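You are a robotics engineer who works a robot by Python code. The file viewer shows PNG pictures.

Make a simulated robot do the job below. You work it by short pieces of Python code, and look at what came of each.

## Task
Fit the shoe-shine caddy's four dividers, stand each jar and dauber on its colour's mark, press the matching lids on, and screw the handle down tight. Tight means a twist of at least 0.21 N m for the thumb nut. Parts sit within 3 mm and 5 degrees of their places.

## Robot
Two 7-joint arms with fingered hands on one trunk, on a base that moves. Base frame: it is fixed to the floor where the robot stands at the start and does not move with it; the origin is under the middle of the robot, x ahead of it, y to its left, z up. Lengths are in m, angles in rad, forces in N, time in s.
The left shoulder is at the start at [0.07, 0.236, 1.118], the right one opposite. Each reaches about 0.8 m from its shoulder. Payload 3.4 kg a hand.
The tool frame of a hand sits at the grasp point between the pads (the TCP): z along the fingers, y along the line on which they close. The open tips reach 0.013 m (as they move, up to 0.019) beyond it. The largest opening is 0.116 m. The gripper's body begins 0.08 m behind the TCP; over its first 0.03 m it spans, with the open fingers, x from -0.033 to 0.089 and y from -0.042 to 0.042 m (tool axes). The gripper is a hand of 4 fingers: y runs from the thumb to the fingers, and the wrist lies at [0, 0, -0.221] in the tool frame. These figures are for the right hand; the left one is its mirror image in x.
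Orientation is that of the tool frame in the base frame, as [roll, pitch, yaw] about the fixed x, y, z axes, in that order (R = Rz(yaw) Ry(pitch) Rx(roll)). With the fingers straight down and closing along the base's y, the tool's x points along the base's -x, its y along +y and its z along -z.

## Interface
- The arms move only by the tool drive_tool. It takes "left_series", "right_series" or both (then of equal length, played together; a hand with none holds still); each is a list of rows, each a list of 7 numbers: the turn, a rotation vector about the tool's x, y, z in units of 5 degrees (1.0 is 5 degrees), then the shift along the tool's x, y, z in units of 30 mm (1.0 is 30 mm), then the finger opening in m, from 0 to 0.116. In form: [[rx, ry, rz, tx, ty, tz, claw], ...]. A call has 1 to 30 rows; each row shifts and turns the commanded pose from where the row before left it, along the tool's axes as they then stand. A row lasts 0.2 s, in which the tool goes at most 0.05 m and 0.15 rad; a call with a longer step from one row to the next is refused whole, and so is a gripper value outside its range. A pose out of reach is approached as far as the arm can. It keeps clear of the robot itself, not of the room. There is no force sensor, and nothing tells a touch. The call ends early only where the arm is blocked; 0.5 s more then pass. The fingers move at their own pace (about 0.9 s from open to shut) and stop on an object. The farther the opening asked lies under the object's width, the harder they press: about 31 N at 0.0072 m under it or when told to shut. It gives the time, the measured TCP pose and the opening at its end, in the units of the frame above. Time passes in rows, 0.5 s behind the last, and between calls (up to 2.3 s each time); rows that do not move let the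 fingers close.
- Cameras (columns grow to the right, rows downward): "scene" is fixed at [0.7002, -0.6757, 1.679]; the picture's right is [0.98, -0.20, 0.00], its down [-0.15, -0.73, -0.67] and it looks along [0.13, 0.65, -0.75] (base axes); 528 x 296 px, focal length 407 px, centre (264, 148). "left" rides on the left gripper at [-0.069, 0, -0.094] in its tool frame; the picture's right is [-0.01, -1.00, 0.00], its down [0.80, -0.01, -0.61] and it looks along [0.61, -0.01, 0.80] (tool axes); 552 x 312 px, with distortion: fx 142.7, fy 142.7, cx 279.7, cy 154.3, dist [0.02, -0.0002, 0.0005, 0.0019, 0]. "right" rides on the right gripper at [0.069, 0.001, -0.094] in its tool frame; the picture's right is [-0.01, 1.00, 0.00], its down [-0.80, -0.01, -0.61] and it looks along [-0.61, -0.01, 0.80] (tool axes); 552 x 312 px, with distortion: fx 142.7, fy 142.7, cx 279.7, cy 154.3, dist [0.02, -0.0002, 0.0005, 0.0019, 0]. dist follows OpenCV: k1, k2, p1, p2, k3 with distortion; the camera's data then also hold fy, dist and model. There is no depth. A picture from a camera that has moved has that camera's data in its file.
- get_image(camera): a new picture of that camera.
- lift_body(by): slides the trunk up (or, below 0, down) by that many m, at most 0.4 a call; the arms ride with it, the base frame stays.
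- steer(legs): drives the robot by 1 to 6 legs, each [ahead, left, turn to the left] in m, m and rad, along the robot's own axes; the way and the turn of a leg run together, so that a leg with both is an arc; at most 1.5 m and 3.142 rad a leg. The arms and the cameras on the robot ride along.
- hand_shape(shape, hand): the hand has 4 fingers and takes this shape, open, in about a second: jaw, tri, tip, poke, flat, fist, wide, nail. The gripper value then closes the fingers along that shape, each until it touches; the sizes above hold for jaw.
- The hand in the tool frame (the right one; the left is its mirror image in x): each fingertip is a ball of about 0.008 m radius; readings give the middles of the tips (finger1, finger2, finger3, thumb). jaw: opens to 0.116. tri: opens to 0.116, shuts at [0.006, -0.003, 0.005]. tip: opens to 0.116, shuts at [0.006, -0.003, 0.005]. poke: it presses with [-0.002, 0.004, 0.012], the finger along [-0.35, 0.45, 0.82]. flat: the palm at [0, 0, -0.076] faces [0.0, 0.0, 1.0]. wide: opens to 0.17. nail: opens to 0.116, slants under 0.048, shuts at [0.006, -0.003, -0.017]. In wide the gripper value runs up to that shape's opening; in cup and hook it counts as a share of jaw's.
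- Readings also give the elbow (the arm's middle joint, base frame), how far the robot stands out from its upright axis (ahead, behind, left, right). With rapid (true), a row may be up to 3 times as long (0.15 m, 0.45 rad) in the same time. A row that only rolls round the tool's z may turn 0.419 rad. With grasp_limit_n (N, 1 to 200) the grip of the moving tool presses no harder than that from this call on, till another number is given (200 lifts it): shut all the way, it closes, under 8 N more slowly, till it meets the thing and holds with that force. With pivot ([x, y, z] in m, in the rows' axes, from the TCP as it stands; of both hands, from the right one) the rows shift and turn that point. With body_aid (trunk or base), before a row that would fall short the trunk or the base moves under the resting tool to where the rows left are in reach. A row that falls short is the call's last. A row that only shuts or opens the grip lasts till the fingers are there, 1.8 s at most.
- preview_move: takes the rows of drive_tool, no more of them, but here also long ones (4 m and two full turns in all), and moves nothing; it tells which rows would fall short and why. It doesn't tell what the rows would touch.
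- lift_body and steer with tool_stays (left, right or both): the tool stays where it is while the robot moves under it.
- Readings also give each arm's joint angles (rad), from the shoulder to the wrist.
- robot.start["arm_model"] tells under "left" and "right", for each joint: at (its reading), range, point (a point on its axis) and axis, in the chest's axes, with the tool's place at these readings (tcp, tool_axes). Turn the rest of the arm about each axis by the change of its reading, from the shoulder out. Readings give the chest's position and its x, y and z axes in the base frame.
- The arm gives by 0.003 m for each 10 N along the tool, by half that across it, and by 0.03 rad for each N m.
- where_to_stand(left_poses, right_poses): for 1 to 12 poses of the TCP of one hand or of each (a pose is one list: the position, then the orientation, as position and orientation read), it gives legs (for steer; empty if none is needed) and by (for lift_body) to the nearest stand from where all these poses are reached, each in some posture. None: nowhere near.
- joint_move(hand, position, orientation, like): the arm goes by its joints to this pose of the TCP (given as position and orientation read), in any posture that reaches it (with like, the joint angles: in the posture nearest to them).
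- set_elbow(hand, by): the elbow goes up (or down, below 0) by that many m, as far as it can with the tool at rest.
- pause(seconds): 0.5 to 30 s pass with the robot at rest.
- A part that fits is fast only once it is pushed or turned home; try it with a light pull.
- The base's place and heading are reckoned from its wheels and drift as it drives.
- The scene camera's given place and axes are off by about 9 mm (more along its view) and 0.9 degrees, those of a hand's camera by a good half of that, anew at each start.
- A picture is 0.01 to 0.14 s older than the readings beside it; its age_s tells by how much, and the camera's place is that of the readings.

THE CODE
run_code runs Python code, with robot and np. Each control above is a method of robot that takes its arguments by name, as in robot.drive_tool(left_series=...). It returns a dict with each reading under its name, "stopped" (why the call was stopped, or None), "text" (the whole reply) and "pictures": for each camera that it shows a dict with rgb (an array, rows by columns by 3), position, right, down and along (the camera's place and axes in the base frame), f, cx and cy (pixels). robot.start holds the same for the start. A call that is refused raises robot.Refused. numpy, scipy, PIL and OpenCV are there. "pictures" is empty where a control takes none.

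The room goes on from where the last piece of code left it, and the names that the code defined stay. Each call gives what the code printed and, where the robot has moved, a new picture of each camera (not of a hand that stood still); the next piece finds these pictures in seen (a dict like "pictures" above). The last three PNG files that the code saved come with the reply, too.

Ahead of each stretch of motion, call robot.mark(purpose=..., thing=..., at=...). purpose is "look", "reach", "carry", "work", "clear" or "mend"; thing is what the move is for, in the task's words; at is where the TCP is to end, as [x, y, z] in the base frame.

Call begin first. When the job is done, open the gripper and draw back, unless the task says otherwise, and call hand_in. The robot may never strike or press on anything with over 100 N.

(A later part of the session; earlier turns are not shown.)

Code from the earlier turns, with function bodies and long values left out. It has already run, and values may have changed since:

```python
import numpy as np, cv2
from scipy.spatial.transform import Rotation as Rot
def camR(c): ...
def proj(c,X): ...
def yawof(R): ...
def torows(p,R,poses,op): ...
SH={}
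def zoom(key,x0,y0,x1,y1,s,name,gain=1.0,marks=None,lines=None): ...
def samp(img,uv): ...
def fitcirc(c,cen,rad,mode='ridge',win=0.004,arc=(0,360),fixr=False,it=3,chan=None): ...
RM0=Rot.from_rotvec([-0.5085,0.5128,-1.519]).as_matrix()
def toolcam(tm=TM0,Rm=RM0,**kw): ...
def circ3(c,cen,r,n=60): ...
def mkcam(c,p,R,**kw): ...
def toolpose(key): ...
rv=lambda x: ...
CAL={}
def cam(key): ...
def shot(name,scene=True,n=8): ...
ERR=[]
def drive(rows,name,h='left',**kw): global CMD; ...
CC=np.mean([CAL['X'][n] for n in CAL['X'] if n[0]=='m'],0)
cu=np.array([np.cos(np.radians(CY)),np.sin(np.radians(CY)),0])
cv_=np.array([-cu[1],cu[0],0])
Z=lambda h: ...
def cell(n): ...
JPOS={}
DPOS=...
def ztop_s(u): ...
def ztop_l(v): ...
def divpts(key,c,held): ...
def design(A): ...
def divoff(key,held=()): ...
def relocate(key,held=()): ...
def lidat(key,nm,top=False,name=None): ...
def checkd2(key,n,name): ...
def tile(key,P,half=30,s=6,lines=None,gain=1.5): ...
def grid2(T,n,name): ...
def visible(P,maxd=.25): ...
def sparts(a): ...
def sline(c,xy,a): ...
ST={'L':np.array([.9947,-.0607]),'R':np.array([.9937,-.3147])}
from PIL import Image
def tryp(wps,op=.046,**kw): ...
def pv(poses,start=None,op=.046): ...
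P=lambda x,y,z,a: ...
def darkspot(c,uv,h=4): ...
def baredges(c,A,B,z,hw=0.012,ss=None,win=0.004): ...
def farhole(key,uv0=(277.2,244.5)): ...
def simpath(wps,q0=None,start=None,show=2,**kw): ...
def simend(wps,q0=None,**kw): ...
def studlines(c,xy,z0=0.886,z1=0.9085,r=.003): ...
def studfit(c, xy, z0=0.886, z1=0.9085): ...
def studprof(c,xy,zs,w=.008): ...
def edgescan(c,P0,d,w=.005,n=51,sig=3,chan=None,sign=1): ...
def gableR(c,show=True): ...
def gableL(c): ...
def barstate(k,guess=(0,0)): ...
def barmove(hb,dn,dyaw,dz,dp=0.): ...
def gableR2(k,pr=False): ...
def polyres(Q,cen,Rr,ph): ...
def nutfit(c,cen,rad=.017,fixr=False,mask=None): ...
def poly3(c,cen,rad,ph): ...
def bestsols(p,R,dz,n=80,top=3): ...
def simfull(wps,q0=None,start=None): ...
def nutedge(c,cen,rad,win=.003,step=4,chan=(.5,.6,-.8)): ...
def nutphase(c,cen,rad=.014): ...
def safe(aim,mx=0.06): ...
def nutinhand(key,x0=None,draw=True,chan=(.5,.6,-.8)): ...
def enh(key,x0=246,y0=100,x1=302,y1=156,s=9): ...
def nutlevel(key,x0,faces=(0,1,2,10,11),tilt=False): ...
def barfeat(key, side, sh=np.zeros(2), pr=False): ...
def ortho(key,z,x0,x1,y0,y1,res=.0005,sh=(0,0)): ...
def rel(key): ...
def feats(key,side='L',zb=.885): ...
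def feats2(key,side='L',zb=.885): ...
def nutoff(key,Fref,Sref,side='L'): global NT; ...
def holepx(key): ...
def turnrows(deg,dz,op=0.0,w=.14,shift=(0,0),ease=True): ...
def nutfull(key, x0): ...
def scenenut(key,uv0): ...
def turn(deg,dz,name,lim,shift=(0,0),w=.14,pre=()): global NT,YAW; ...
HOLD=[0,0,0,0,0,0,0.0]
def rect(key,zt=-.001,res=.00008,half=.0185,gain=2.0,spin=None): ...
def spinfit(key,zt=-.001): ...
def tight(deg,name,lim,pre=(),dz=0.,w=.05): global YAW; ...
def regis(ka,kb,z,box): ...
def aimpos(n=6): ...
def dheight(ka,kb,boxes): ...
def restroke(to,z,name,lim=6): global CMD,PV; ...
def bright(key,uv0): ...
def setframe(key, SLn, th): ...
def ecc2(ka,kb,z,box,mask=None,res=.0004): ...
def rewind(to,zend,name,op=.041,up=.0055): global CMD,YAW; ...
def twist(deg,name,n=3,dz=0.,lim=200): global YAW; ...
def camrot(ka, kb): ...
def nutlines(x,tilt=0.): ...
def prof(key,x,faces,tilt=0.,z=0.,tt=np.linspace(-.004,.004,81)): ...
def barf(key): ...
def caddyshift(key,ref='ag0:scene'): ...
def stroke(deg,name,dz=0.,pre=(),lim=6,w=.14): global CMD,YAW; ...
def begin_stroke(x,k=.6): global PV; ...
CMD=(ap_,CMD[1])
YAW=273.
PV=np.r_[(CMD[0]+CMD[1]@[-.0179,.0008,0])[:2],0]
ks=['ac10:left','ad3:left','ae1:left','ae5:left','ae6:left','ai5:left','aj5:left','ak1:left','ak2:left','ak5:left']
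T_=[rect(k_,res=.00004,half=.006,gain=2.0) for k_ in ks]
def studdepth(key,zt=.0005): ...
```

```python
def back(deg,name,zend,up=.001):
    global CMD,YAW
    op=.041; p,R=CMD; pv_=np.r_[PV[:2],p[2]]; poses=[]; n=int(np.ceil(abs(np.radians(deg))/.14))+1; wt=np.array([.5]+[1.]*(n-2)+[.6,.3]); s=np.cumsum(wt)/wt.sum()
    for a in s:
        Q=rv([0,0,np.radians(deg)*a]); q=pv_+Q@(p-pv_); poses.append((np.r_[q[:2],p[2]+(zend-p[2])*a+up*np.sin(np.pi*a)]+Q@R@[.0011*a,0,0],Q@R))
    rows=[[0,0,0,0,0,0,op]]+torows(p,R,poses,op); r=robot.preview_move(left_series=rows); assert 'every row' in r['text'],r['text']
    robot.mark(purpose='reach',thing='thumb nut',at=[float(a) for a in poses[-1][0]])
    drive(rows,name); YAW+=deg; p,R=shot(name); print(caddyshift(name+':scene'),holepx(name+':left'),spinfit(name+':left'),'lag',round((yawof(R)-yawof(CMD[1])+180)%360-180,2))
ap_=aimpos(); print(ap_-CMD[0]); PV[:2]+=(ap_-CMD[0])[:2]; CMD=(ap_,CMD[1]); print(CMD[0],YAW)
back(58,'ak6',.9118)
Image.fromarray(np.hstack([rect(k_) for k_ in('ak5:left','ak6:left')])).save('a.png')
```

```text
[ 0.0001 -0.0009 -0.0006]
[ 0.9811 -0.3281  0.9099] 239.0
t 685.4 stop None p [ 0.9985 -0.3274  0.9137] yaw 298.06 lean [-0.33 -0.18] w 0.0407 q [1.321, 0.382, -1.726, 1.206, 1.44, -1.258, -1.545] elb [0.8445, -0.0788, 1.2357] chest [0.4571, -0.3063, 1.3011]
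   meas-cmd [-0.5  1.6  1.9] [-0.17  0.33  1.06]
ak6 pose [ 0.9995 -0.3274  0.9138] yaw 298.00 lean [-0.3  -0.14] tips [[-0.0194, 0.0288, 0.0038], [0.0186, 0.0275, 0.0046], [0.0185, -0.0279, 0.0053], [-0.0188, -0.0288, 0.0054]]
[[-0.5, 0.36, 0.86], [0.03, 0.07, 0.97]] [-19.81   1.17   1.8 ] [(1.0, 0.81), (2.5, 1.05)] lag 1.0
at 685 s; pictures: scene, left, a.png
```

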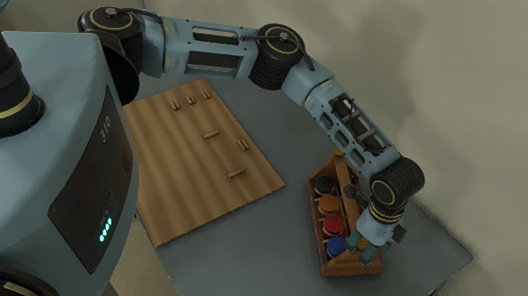

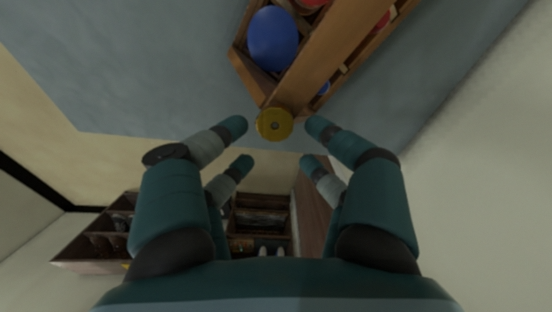

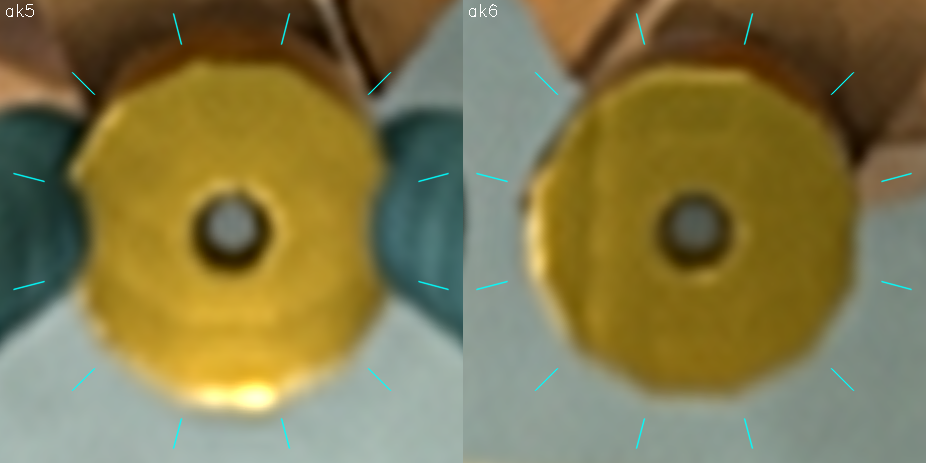

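```python
d=CMD[1]@[.0001,.0004,0]; a0=(CMD[0]+np.r_[d[:2],-.0011],CMD[1]); PV=np.r_[(a0[0]+a0[1]@[-.019,.0006,0])[:2],0]
pre=torows(*CMD,[a0],.036)+[[0,0,0,0,0,0,.03]]+[HOLD]*4
robot.mark(purpose='work',thing='thumb nut',at=[float(a) for a in a0[0]])
drive(pre,'ak7',grasp_limit_n=30); p,R=shot('ak7'); print(caddyshift('ak7:scene'),holepx('ak7:left'),spinfit('ak7:left'),'lag',round((yawof(R)-yawof(CMD[1])+180)%360-180,2))
twist(-20,'ak8',n=4,lim=200,dz=-.0004)
Image.fromarray(np.hstack([rect(k_) for k_ in('ak6:left','ak7:left','ak8:left')])).save('a.png')
```

```text
t 687.5 stop None p [ 0.9982 -0.3287  0.9116] yaw 298.06 lean [-0.33 -0.18] w 0.0137 q [1.319, 0.38, -1.726, 1.203, 1.438, -1.257, -1.546] elb [0.8435, -0.0792, 1.233] chest [0.4569, -0.3064, 1.3011]
   meas-cmd [-0.5  0.5  0.9] [-0.17  0.33  1.06]
ak7 pose [ 0.9996 -0.3283  0.9121] yaw 298.02 lean [-0.27 -0.18] tips [[-0.0188, 0.0218, 0.0046], [0.0194, 0.006, 0.0049], [0.0187, -0.0066, 0.0051], [-0.0189, -0.0192, 0.0044]]
[[-0.51, 0.29, 0.89], [0.05, 0.06, 0.98]] [-19.15   1.13   1.8 ] [(2.5, 0.48), (2.5, 0.71)] lag 1.02
t 688.8 stop None p [ 0.9909 -0.3319  0.912 ] yaw 277.90 lean [-0.19 -0.14] w 0.0151 q [1.316, 0.386, -1.728, 1.236, 1.426, -1.255, -1.868] elb [0.8411, -0.0792, 1.2295] chest [0.4576, -0.3061, 1.3011]
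   meas-cmd [-1.5 -0.5  1.7] [-0.14  0.19  0.89]
ak8 pose [ 0.9921 -0.331   0.9115] yaw 277.89 lean [-0.18 -0.12] tips [[-0.0195, 0.0187, 0.0041], [0.0185, 0.0041, 0.0039], [0.0187, -0.0051, 0.0036], [-0.0196, -0.0158, 0.0032]]
  lag deg 0.89 spin [(-2.0, 0.81), (1.0, 0.88)] caddy px [[-0.65, 0.49, 0.81], [-0.01, 0.08, 0.97]] hole [-18.76   1.09   1.8 ] t 688.8
at 689 s; pictures: scene, left, a.png
```

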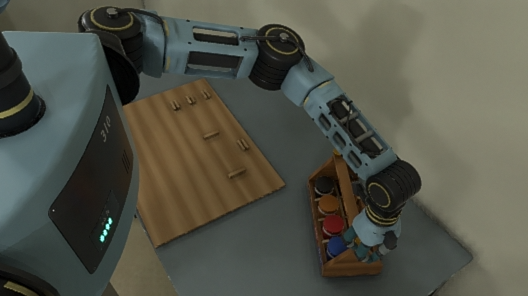

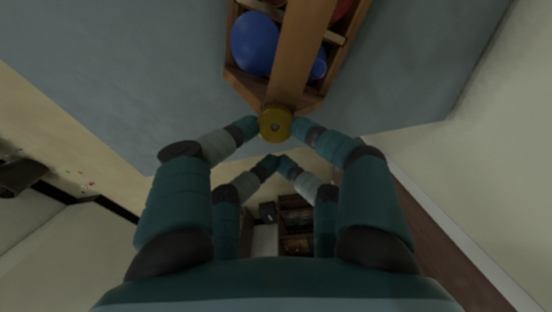

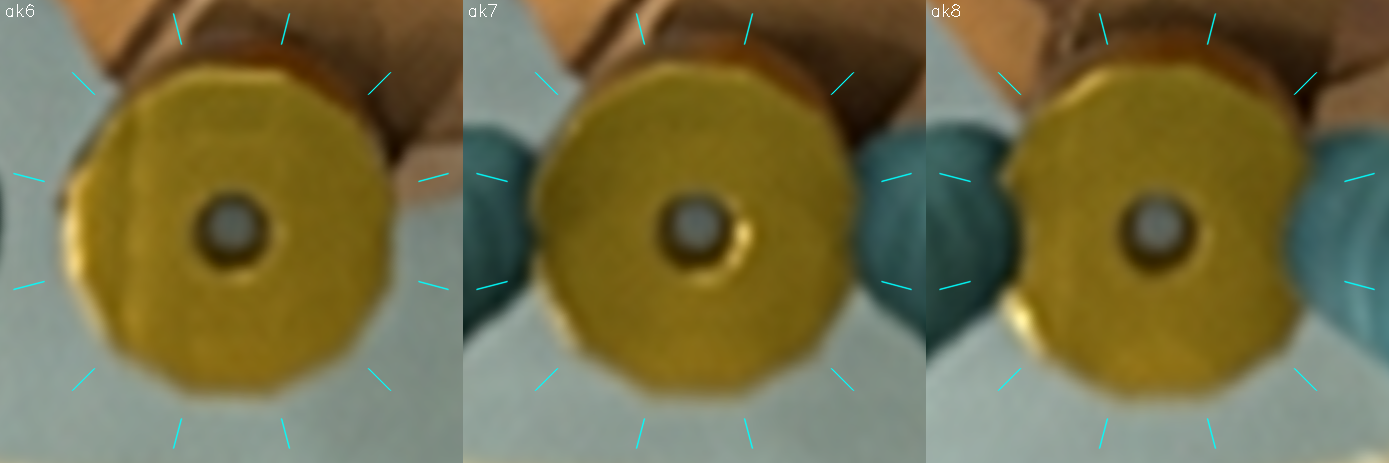

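```python
twist(-20,'ak9',n=4,lim=200)
Image.fromarray(np.hstack([rect(k_) for k_ in('ak8:left','ak9:left')])).save('a.png')
```

```text
t 690.0 stop None p [ 0.9859 -0.3314  0.9105] yaw 258.24 lean [-0.26  0.05] w 0.0152 q [1.318, 0.396, -1.731, 1.272, 1.415, -1.258, -2.182] elb [0.8401, -0.0784, 1.2338] chest [0.4576, -0.3061, 1.3011]
   meas-cmd [ 0.1 -0.2  0.2] [0.06 0.26 1.24]
ak9 pose [ 0.9855 -0.331   0.911 ] yaw 258.21 lean [-0.22  0.04] tips [[-0.0198, 0.0184, 0.0034], [0.0185, 0.0041, 0.0039], [0.0187, -0.0051, 0.0036], [-0.0194, -0.0175, 0.0031]]
  lag deg 1.21 spin [(-4.0, 1.04), (-5.0, 0.76)] caddy px [[-0.68, 0.39, 0.86], [-0.04, 0.09, 0.97]] hole [-18.82   0.98   1.8 ] t 690.0
at 690 s; pictures: scene, left, a.png
```

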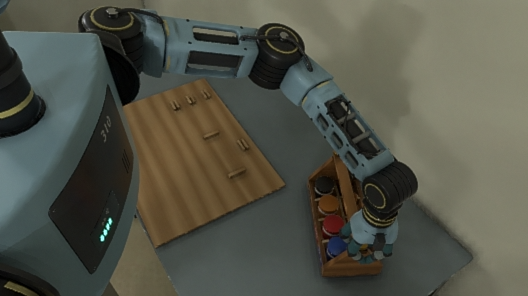

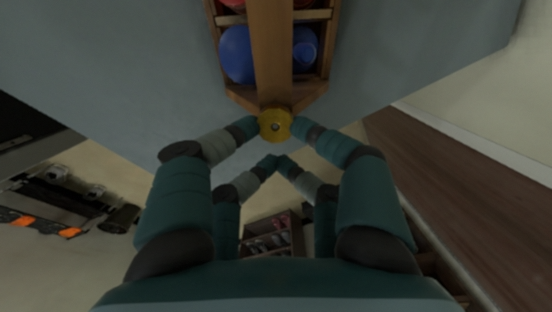

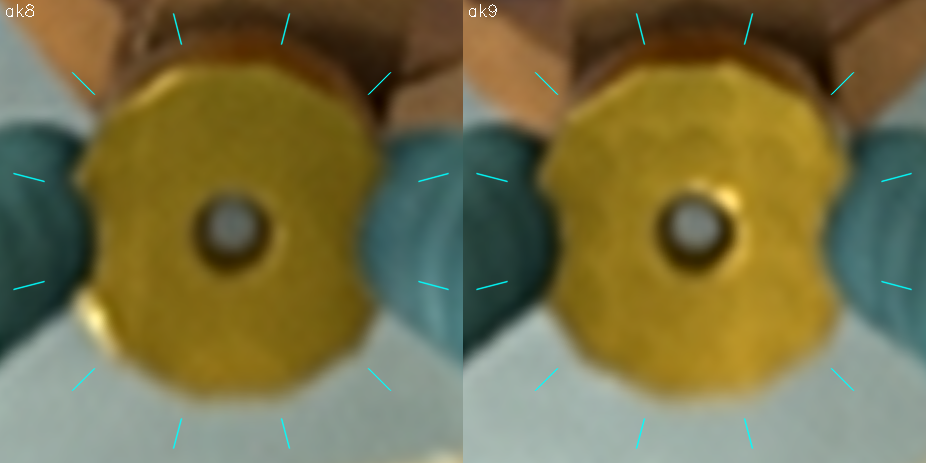

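```python
twist(-12,'ak10',n=3,lim=200)
Image.fromarray(np.hstack([rect(k_) for k_ in('ak9:left','ak10:left')])).save('a.png')
```

```text
t 691.1 stop None p [ 0.9825 -0.3301  0.9106] yaw 246.04 lean [-0.01 -0.25] w 0.0152 q [1.344, 0.412, -1.766, 1.307, 1.438, -1.237, -2.375] elb [0.8437, -0.0752, 1.235] chest [0.456, -0.3063, 1.2994]
   meas-cmd [ 0.5 -0.1  0.3] [-0.25  0.01  1.04]
ak10 pose [ 0.9826 -0.3291  0.9114] yaw 246.06 lean [-0.05 -0.26] tips [[-0.0196, 0.019, 0.0035], [0.0185, 0.0041, 0.0039], [0.0187, -0.0051, 0.0036], [-0.0185, -0.0161, 0.0037]]
  lag deg 1.06 spin [(-7.5, 0.53), (-3.5, 1.21)] caddy px [[-0.74, 0.42, 0.83], [-0.05, 0.08, 0.97]] hole [-18.71   1.     1.8 ] t 691.1
at 691 s; pictures: scene, left, a.png
```

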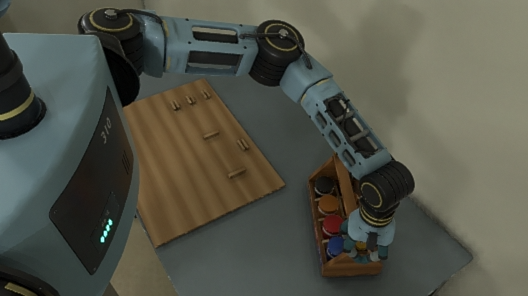

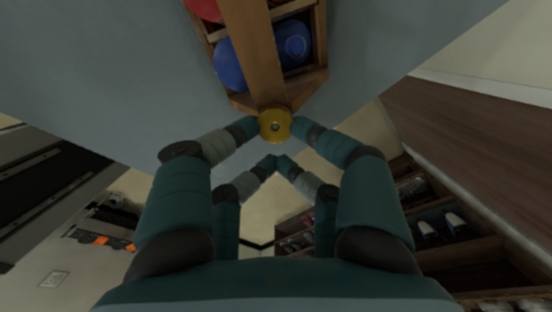

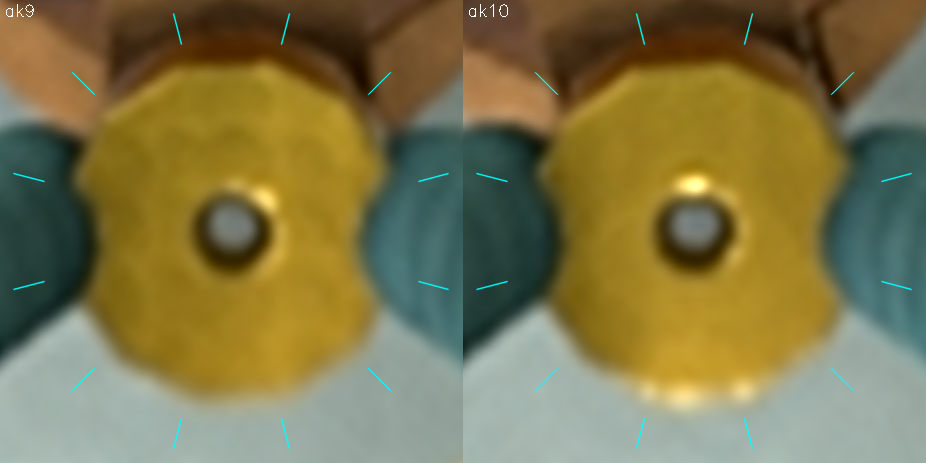

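```python
twist(-12,'ak11',n=3,lim=200,dz=.0003)
for k_ in('ae2','ae3','ae4','ae5','ae6'): print(k_,spinfit(k_+':left'),SH[k_+':left']['read']['left_fingertips'])
Image.fromarray(np.vstack([np.hstack([rect(k_) for k_ in('ak9:left','ak10:left','ak11:left')]),np.hstack([rect(k_) for k_ in('ae3:left','ae4:left','ae5:left')])])).save('a.png')
```

```text
t 692.4 stop None p [ 0.9775 -0.3276  0.911 ] yaw 234.12 lean [-0.09 -0.07] w 0.0151 q [1.346, 0.419, -1.768, 1.328, 1.431, -1.241, -2.567] elb [0.8428, -0.0712, 1.2353] chest [0.456, -0.3059, 1.2994]
   meas-cmd [-1.   0.5  0.4] [-0.07  0.1   1.12]
ak11 pose [ 0.9782 -0.3273  0.9112] yaw 234.17 lean [-0.09 -0.07] tips [[-0.0196, 0.019, 0.0035], [0.0185, 0.0041, 0.0039], [0.0187, -0.0051, 0.0036], [-0.0185, -0.0161, 0.0037]]
  lag deg 1.17 spin [(-9.5, 0.67), (-8.0, 1.09)] caddy px [[-0.83, 0.74, 0.89], [-0.03, 0.08, 0.97]] hole [-19.02   1.15   1.8 ] t 692.4
ae2 [(7.5, 0.6), (6.5, 0.95)] [[-0.0189, 0.0194, 0.004], [0.02, 0.0054, 0.0043], [0.0189, -0.0052, 0.004], [-0.018, -0.0174, 0.0033]]
ae3 [(-0.5, 0.78), (8.5, 0.33)] [[-0.0189, 0.0194, 0.004], [0.02, 0.0054, 0.0043], [0.0189, -0.0052, 0.004], [-0.0197, -0.0159, 0.0028]]
ae4 [(-9.5, 0.9), (-4.0, 0.54)] [[-0.0189, 0.0194, 0.004], [0.02, 0.0054, 0.0043], [0.0193, -0.004, 0.0039], [-0.0197, -0.0159, 0.0028]]
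ae5 [(-14.5, 0.76), (12.5, 0.73)] [[-0.0189, 0.0194, 0.004], [0.02, 0.0054, 0.0043], [0.0193, -0.004, 0.0039], [-0.0194, -0.0169, 0.0028]]
ae6 [(13.5, 0.56), (13.5, 0.7)] [[-0.0191, 0.0304, 0.0032], [0.019, 0.0295, 0.004], [0.0184, -0.0292, 0.0047], [-0.0185, -0.029, 0.0053]]
at 692 s; pictures: scene, left, a.png
```

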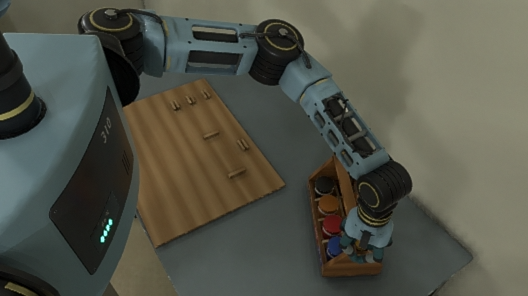

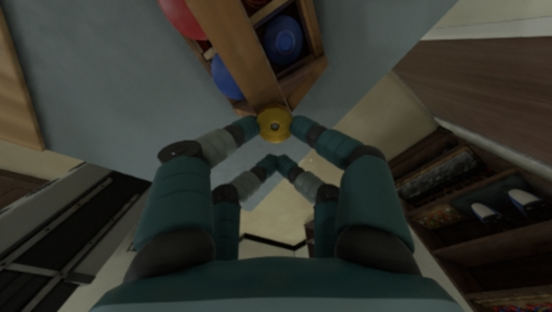

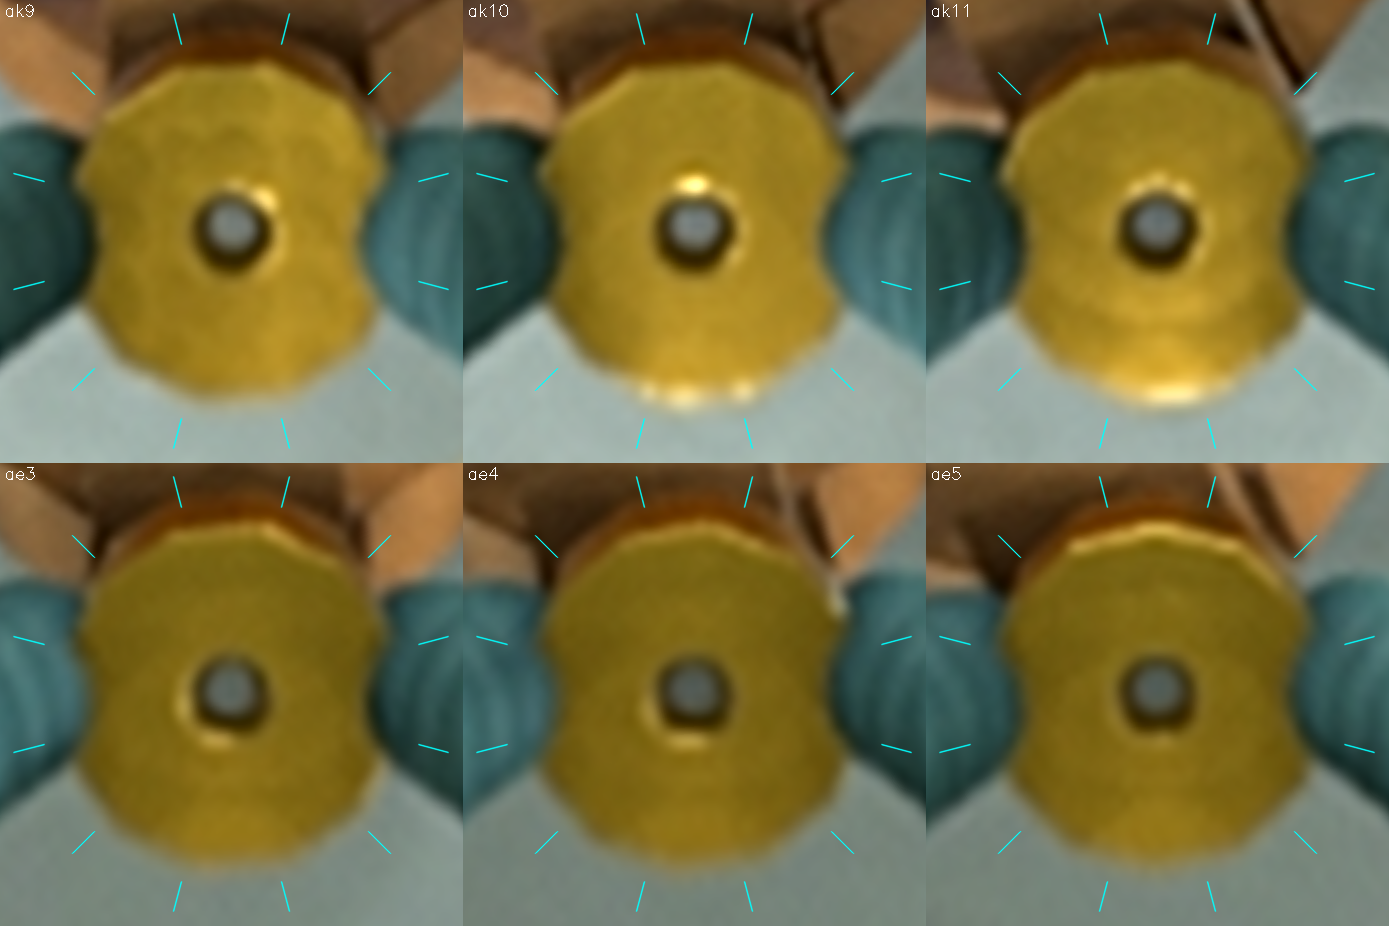

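```python
twist(-9,'ak12',n=3,lim=200)
Image.fromarray(np.hstack([rect(k_) for k_ in('ak10:left','ak11:left','ak12:left')])).save('a.png')
```

```text
t 693.4 stop None p [ 0.9757 -0.327   0.9105] yaw 225.35 lean [-0.02  0.1 ] w 0.0152 q [1.346, 0.429, -1.772, 1.346, 1.424, -1.241, -2.714] elb [0.8428, -0.0669, 1.2362] chest [0.4562, -0.3058, 1.2991]
   meas-cmd [-0.6 -0.8 -0.1] [0.11 0.02 1.35]
ak12 pose [ 0.9759 -0.326   0.9109] yaw 225.32 lean [0.05 0.15] tips [[-0.0181, 0.0182, 0.0045], [0.0185, 0.0041, 0.0039], [0.0187, -0.0051, 0.0036], [-0.0185, -0.0161, 0.0037]]
  lag deg 1.32 spin [(-8.5, 0.63), (-9.5, 0.72)] caddy px [[-0.79, 0.72, 0.88], [-0.02, 0.06, 0.96]] hole [-18.38   0.97   1.8 ] t 693.4
at 693 s; pictures: scene, left, a.png
```

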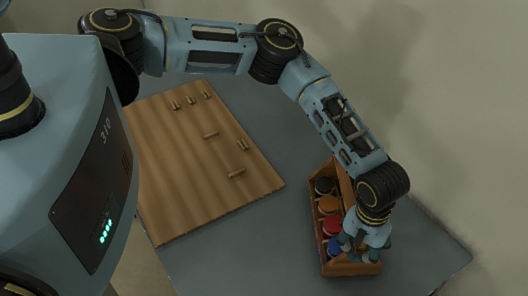

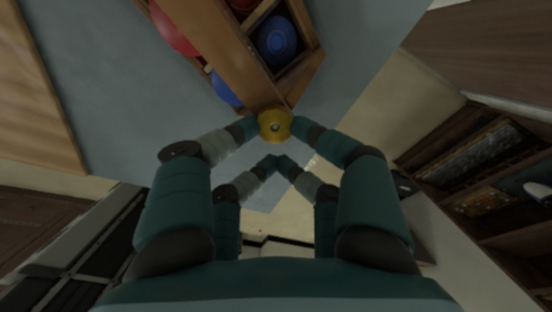

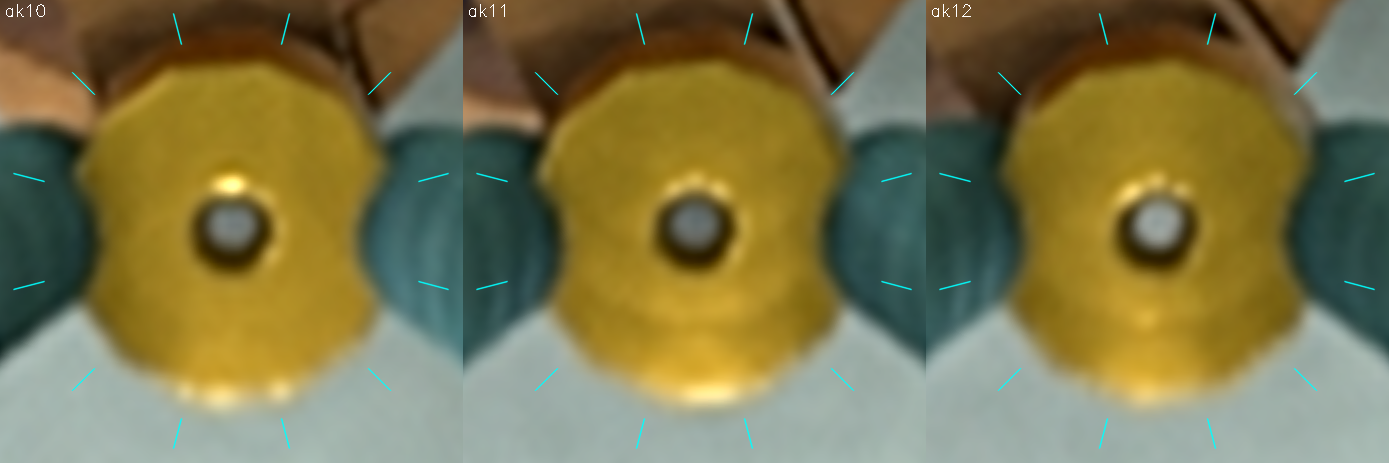

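```python
robot.mark(purpose='clear',thing='thumb nut',at=[float(a) for a in CMD[0]])
drive([[0,0,0,0,0,0,.041]],'ak13'); p,R=shot('ak13')
a_,b_=toolpose('ak12:left'),toolpose('ak13:left'); print('spring-back deg',np.round(np.degrees(Rot.from_matrix(b_[1]@a_[1].T).as_rotvec()),2),'shift mm',np.round((b_[0]-a_[0])*1e3,1))
print(caddyshift('ak13:scene'),holepx('ak13:left'),spinfit('ak13:left'))
def camyaw(k_): return yawof(camR(SH[k_])@RM0.T)
print([round(camyaw(k_+':left'),2) for k_ in('ak12','ak13','ae5','ae6')])
Image.fromarray(np.hstack([zoom(k_,290,135,400,290,5,'a.png',1.3) for k_ in('ag0:scene','ak5:scene','ak13:scene')])).save('a.png')
```

```text
t 694.7 stop None p [ 0.9761 -0.3269  0.91  ] yaw 224.95 lean [ 0.11 -0.02] w 0.0399 q [1.344, 0.429, -1.772, 1.346, 1.424, -1.237, -2.719] elb [0.8428, -0.0669, 1.2362] chest [0.4565, -0.3057, 1.2991]
   meas-cmd [-0.2 -0.7 -0.6] [-0.02 -0.1   0.95]
ak13 pose [ 0.9759 -0.3259  0.9105] yaw 224.97 lean [ 0.12 -0.01] tips [[-0.0188, 0.0286, 0.004], [0.0183, 0.0282, 0.0053], [0.0198, -0.0273, 0.0054], [-0.018, -0.0279, 0.0047]]
spring-back deg [-0.16 -0.07 -0.35] shift mm [-0.   0.1 -0.3]
[[-0.71, 0.71, 0.82], [-0.02, 0.05, 0.96]] [-17.97   1.38   1.8 ] [(1.5, 0.22), (-10.5, 0.83)]
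[np.float64(225.28), np.float64(224.99), np.float64(55.98), np.float64(55.44)]
at 695 s; pictures: scene, left, a.png
```

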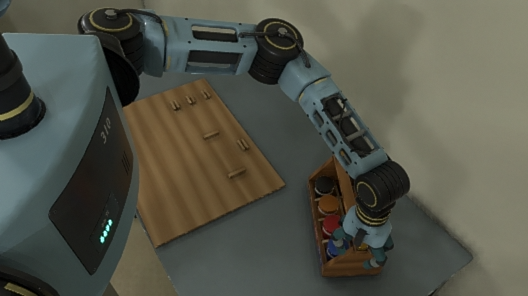

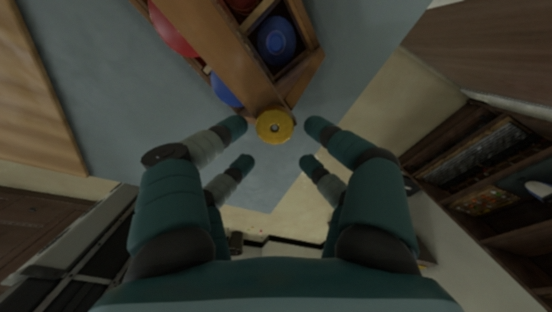

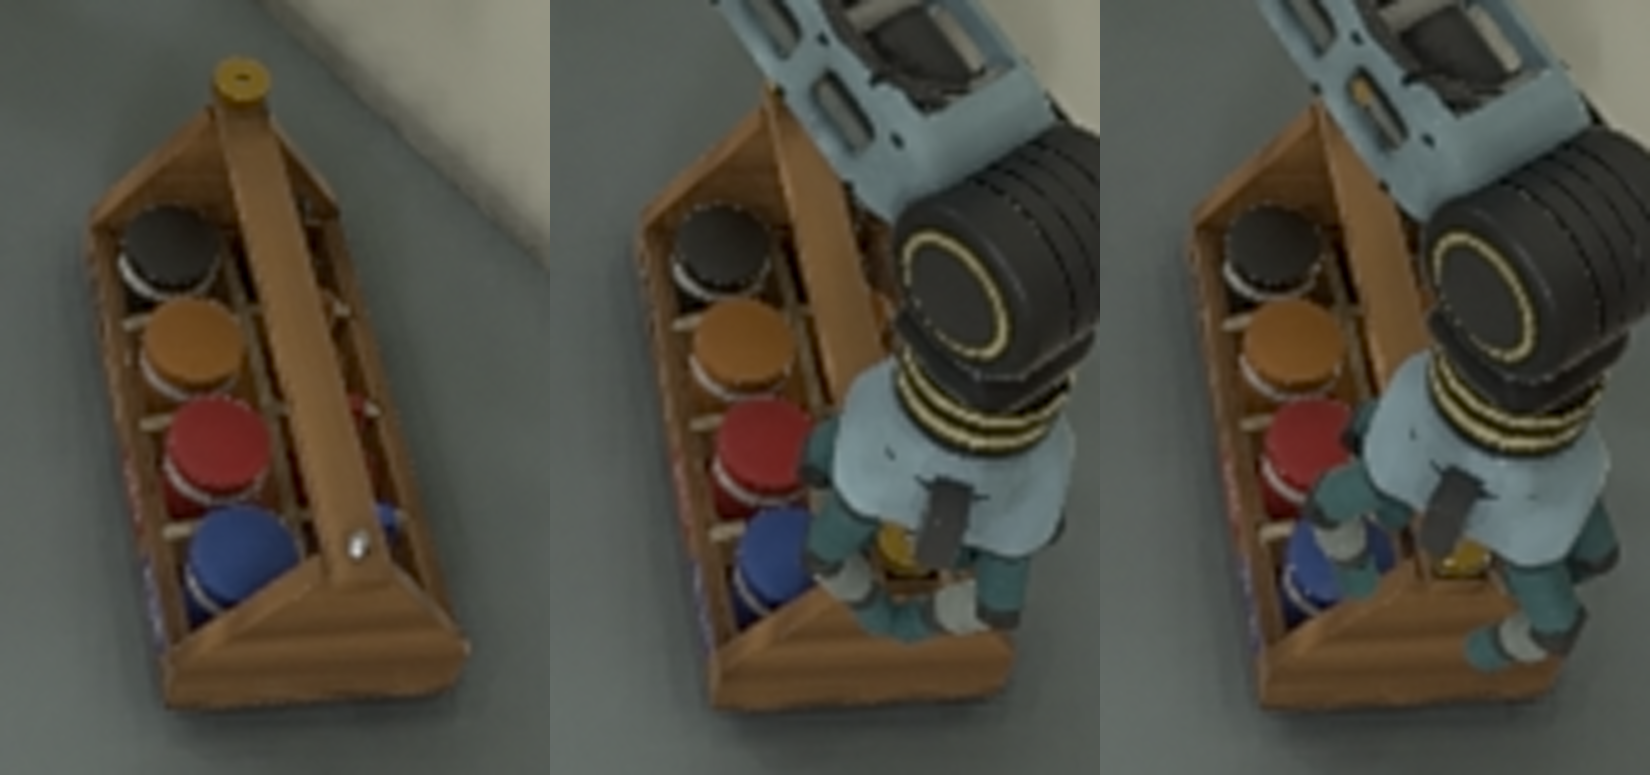

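```python
ap_=aimpos(); print(ap_-CMD[0]); CMD=(ap_,CMD[1]); PV=np.r_[(CMD[0]+CMD[1]@[-.0183,.0012,0])[:2],0]; print(CMD[0],YAW)
back(48,'al1',.9100,up=.0012)
try: x=nutlevel('al1:left',[-.019,.0005,.001]); p,R=toolpose('al1:left'); print(p+R@x[:3])
except Exception as e: print(e)
Image.fromarray(np.hstack([rect(k_) for k_ in('ak13:left','al1:left')])).save('a.png')
```

```text
[-0.     -0.      0.0005]
[ 0.9762 -0.3262  0.9111] 224.0
t 696.9 stop None p [ 0.9905 -0.3315  0.9094] yaw 272.74 lean [-0.26 -0.01] w 0.04 q [1.335, 0.384, -1.752, 1.243, 1.447, -1.248, -1.95] elb [0.8421, -0.0783, 1.2333] chest [0.4555, -0.3055, 1.2984]
   meas-cmd [ 0.1  0.5 -0.6] [-0.01  0.26  0.74]
al1 pose [ 0.9907 -0.3304  0.9107] yaw 272.76 lean [-0.3  -0.05] tips [[-0.0188, 0.0286, 0.004], [0.0183, 0.0282, 0.0053], [0.0198, -0.0273, 0.0054], [-0.018, -0.0279, 0.0047]]
[[-0.77, 0.47, 0.76], [-0.03, 0.05, 0.96]] [-19.05   1.12   1.8 ] [(6.0, 0.79), (9.5, 0.67)] lag 0.76
al1:left nut [-19.9   1.    0.1] spin 6.7 res 0.07 35
[ 0.9888 -0.3105  0.9107]
at 697 s; pictures: scene, left, a.png
```

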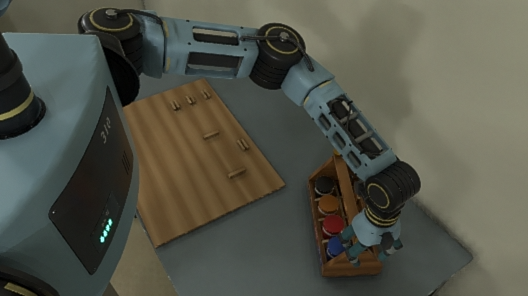

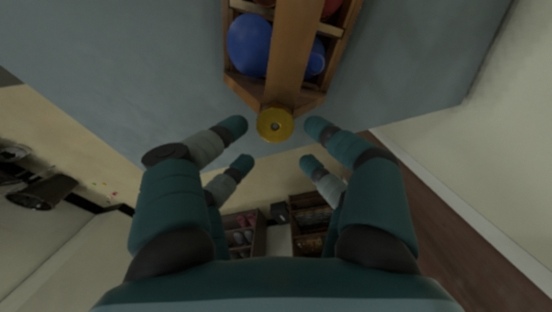

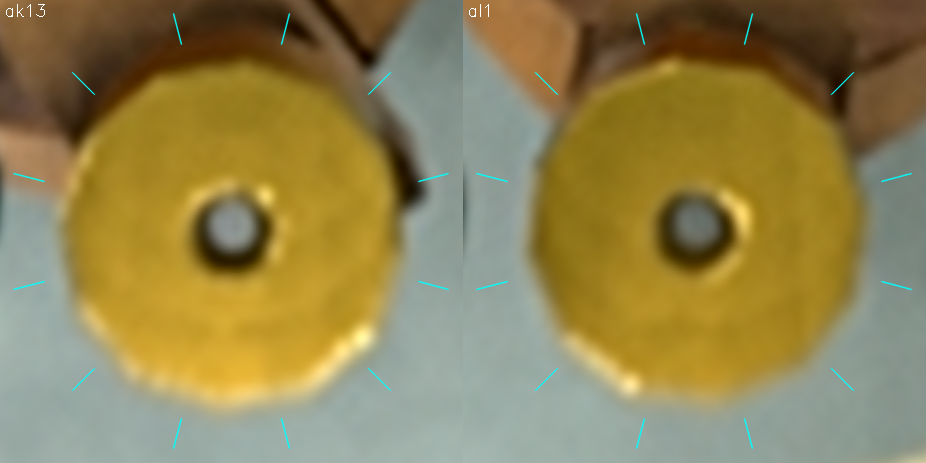

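```python
PV=np.r_[(CMD[0]+CMD[1]@[-.0195,.001,0])[:2],0]
robot.mark(purpose='work',thing='thumb nut',at=[float(a) for a in CMD[0]])
drive([[0,0,0,0,0,0,.03]]+[HOLD]*5,'al2',grasp_limit_n=30); p,R=shot('al2'); print(caddyshift('al2:scene'),holepx('al2:left'),spinfit('al2:left'),'lag',round((yawof(R)-yawof(CMD[1])+180)%360-180,2))
twist(-15,'al3',n=4,lim=200)
Image.fromarray(np.hstack([rect(k_) for k_ in('al1:left','al2:left','al3:left')])).save('a.png')
```

```text
t 699.2 stop None p [ 0.9902 -0.3316  0.9096] yaw 272.74 lean [-0.26 -0.01] w 0.0145 q [1.335, 0.384, -1.752, 1.243, 1.447, -1.248, -1.95] elb [0.8421, -0.0783, 1.2333] chest [0.4553, -0.3055, 1.2984]
   meas-cmd [-0.2  0.4 -0.4] [-0.01  0.26  0.74]
al2 pose [ 0.9904 -0.3305  0.9109] yaw 272.74 lean [-0.3  -0.05] tips [[-0.0196, 0.0206, 0.0038], [0.0188, 0.0059, 0.0045], [0.0189, -0.006, 0.0047], [-0.0172, -0.0201, 0.004]]
[[-0.73, 0.5, 0.8], [-0.02, 0.06, 0.96]] [-19.23   0.7    1.8 ] [(6.5, 0.98), (8.5, 0.66)] lag 0.74
t 700.5 stop None p [ 0.9841 -0.3312  0.9118] yaw 258.59 lean [-0.29  0.18] w 0.0152 q [1.333, 0.391, -1.754, 1.267, 1.438, -1.25, -2.178] elb [0.8457, -0.0778, 1.2328] chest [0.4552, -0.3058, 1.2984]
   meas-cmd [-1.2  0.6  1.8] [0.18 0.29 1.59]
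al3 pose [ 0.9847 -0.3309  0.9112] yaw 258.51 lean [-0.31  0.14] tips [[-0.0193, 0.0181, 0.0037], [0.0193, 0.0049, 0.0043], [0.0186, -0.0038, 0.0034], [-0.0192, -0.0169, 0.0032]]
  lag deg 1.51 spin [(-1.5, 0.58), (-0.5, 0.9)] caddy px [[-0.84, 0.48, 0.8], [-0.06, 0.05, 0.96]] hole [-19.08   0.9    1.8 ] t 700.5
at 700 s; pictures: scene, left, a.png
```

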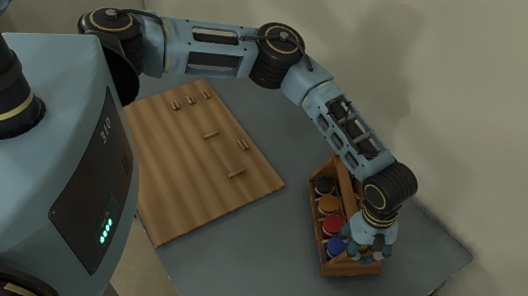

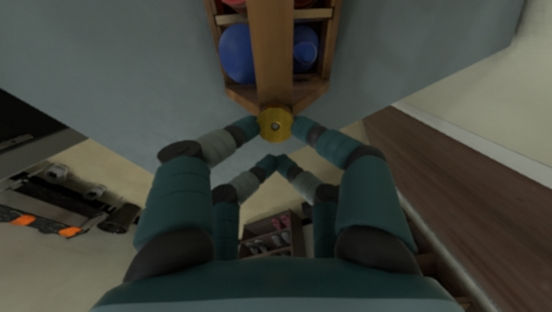

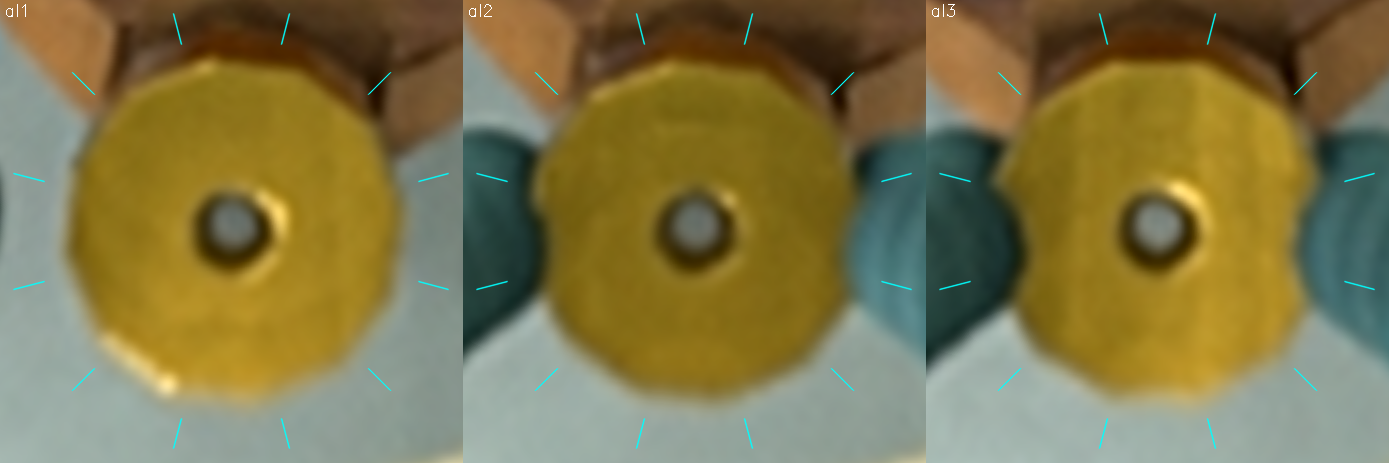

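```python
twist(-13,'al4',n=3,lim=200)
Image.fromarray(np.hstack([rect(k_) for k_ in('al3:left','al4:left')])).save('a.png')
```

```text
t 701.5 stop None p [ 0.9803 -0.3304  0.9093] yaw 245.69 lean [-0.32  0.08] w 0.0154 q [1.335, 0.405, -1.756, 1.3, 1.429, -1.248, -2.384] elb [0.8438, -0.0731, 1.2348] chest [0.4554, -0.3057, 1.2984]
   meas-cmd [-0.8  0.1 -0.7] [0.08 0.31 1.69]
al4 pose [ 0.9809 -0.3302  0.9103] yaw 245.62 lean [-0.31  0.05] tips [[-0.0193, 0.0181, 0.0037], [0.0193, 0.0049, 0.0043], [0.0186, -0.0038, 0.0034], [-0.0192, -0.0169, 0.0032]]
  lag deg 1.62 spin [(-6.5, 0.5), (-1.5, 1.02)] caddy px [[-0.81, 0.6, 0.92], [-0.03, -0.0, 0.96]] hole [-19.08   0.89   1.8 ] t 701.5
at 702 s; pictures: scene, left, a.png
```

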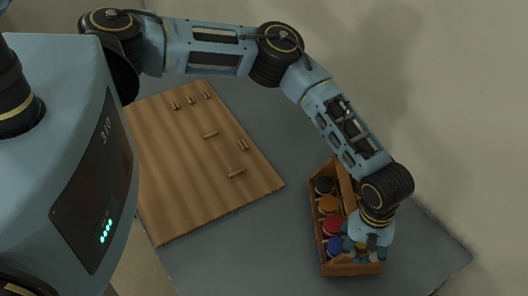

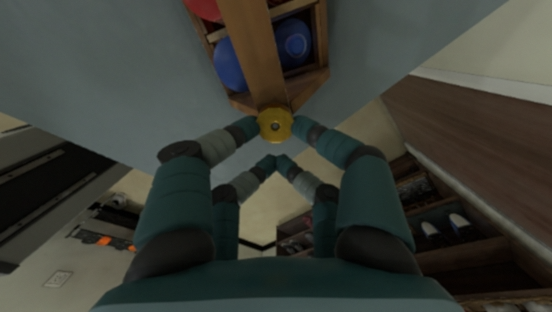

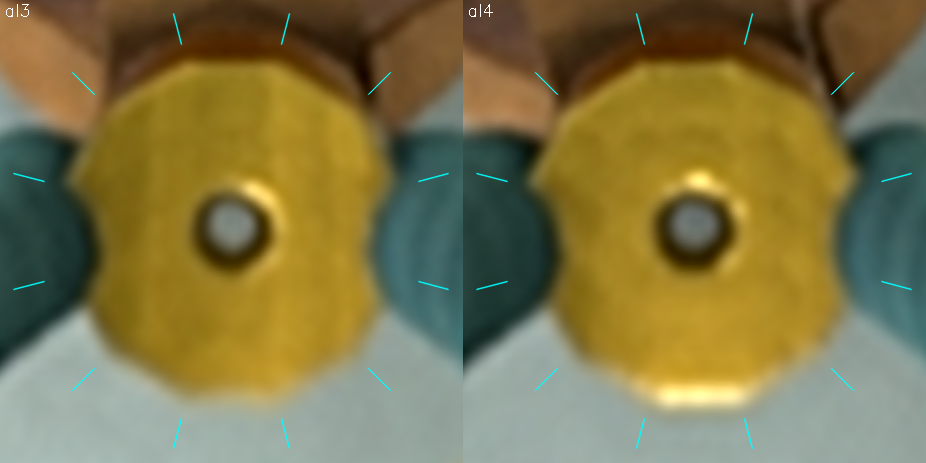

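```python
robot.mark(purpose='clear',thing='thumb nut',at=[float(a) for a in CMD[0]])
drive([[0,0,0,0,0,0,.043]],'al5'); p,R=shot('al5')
a_,b_=toolpose('al4:left'),toolpose('al5:left'); print('spring-back deg',np.round(np.degrees(Rot.from_matrix(b_[1]@a_[1].T).as_rotvec()),2),'shift mm',np.round((b_[0]-a_[0])*1e3,1))
print(caddyshift('al5:scene'),holepx('al5:left'),spinfit('al5:left'))
print([round(camyaw(k_+':left'),2) for k_ in('al4','al5')])
Image.fromarray(np.hstack([rect(k_) for k_ in('al4:left','al5:left')])).save('a.png')
```

```text
t 702.7 stop None p [ 0.98   -0.3303  0.9088] yaw 245.06 lean [-0.26  0.06] w 0.0432 q [1.333, 0.407, -1.758, 1.3, 1.429, -1.246, -2.395] elb [0.8438, -0.0731, 1.2348] chest [0.4554, -0.3055, 1.2984]
   meas-cmd [-1.1  0.2 -1.2] [0.06 0.26 1.06]
al5 pose [ 0.9811 -0.3296  0.9099] yaw 245.01 lean [-0.26 -0.07] tips [[-0.0186, 0.0314, 0.0041], [0.019, 0.0292, 0.0055], [0.0195, -0.0288, 0.0052], [-0.0179, -0.0303, 0.005]]
spring-back deg [-0.12 -0.05 -0.61] shift mm [ 0.3  0.6 -0.3]
[[-0.99, 0.75, 0.87], [-0.01, 0.02, 0.96]] [-18.84   0.83   1.8 ] [(-5.5, 0.67), (-2.5, 0.82)]
[np.float64(245.54), np.float64(244.96)]
at 703 s; pictures: scene, left, a.png
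```

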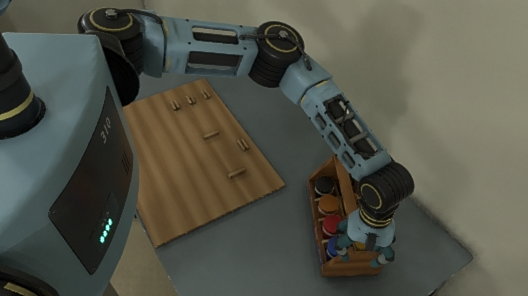

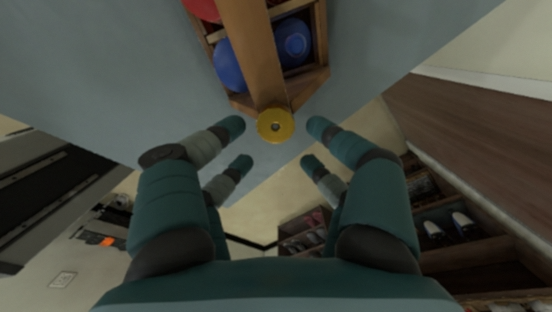

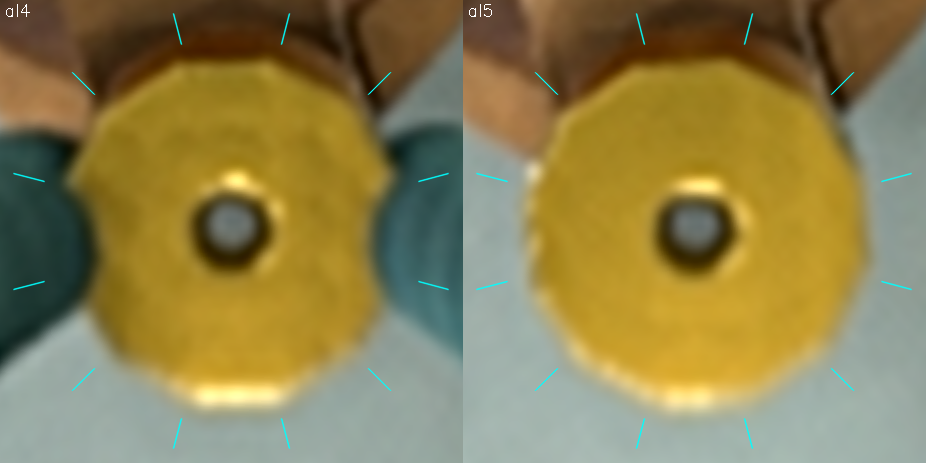

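```python
print(JPOS,DPOS,ST,CC,cu,cv_)
print({n:cell(n) for n in ['j'+a for a in JPOS]+['d'+a for a in DPOS]})
```

```text
{'blk': array([ 0.9637, -0.0984,  0.8283]), 'br': array([ 0.965 , -0.1575,  0.8283]), 'red': array([ 0.9655, -0.2163,  0.8283]), 'blu': array([ 0.9645, -0.277 ,  0.8283])} {'blk': array([ 1.0256, -0.0982]), 'br': array([ 1.0234, -0.1575]), 'red': array([ 1.0228, -0.217 ]), 'blu': array([ 1.0225, -0.276 ])} {'L': array([ 0.9947, -0.0607]), 'R': array([ 0.9937, -0.3147])} [ 0.9942 -0.1877  0.7726] [ 1.     -0.0043  0.    ] [0.0043 1.     0.    ]
{'jblk': array([ 0.9647, -0.0981,  0.    ]), 'jbr': array([ 0.9646, -0.1577,  0.    ]), 'jred': array([ 0.9643, -0.2174,  0.    ]), 'jblu': array([ 0.964, -0.277,  0.   ]), 'dblk': array([ 1.0244, -0.0983,  0.    ]), 'dbr': array([ 1.0241, -0.158 ,  0.    ]), 'dred': array([ 1.0238, -0.2177,  0.    ]), 'dblu': array([ 1.0235, -0.2773,  0.    ])}
at 703 s; pictures: none, as the robot has not moved
```

```python
def inframe(key,SRx,th):
    # camera into the caddy's old frame, first by stud R and the turn, then refined by the dividers
    p,R=toolpose(key); Q=rv([0,0,-th]); p2=Q@(p-np.r_[SRx,0])+np.r_[ST['R'],0]; R2=Q@R; sh=np.zeros(3)
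    for it in range(4):
        CAL['tp'][key]=(p2+sh,R2); CAL['cams'][key]=mkcam(SH[key],p2+sh+R2@CAL['tm'],R2@CAL['Rm'])
        if it==3: break
        try: dd,nn=divoff(key); sh=sh-np.nan_to_num(dd[0])*cu-np.nan_to_num(dd[1])*cv_
        except Exception as e: print('div',e); nn=(0,0)
    print(key,'shift by dividers',np.round(sh[:2]*1e3,1),nn)
def marks_over(key,name):
    c=cam(key); L=[]
    for n in JPOS: L.append(circ3(c,cell('j'+n)+Z(.8305),.0244)); L+= [circ3(c,cell('d'+n)+Z(.858),.005)]
    L+=[circ3(c,np.r_[ST[s],.911],.0142) for s in 'LR']
    return L
TH=np.radians(-6.96); ims=[]
for k_,box in(('ag1:left',(0,0,320,130)),('ai5:left',(0,0,320,130)),('ai3:left',(232,0,552,130)),('ah7:left',(232,60,552,190))):
    inframe(k_,[.9912,-.3099],TH); ims.append(zoom(k_,*box,3,'a.png',1.4,lines=marks_over(k_,'')))
Image.fromarray(np.vstack([np.hstack(ims[:2]),np.hstack(ims[2:])])).save('a.png')
```

```text
ag1:left shift by dividers [-0.  -0.2] (np.int64(0), np.int64(9))
ai5:left shift by dividers [-1.4  0.2] (np.int64(26), np.int64(7))
ai3:left shift by dividers [ 1.6 -0. ] (np.int64(8), np.int64(0))
div too many indices for array: array is 1-dimensional, but 2 were indexed
div too many indices for array: array is 1-dimensional, but 2 were indexed
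div too many indices for array: array is 1-dimensional, but 2 were indexed
ah7:left shift by dividers [0. 0.] (0, 0)
at 703 s; pictures: a.png
```

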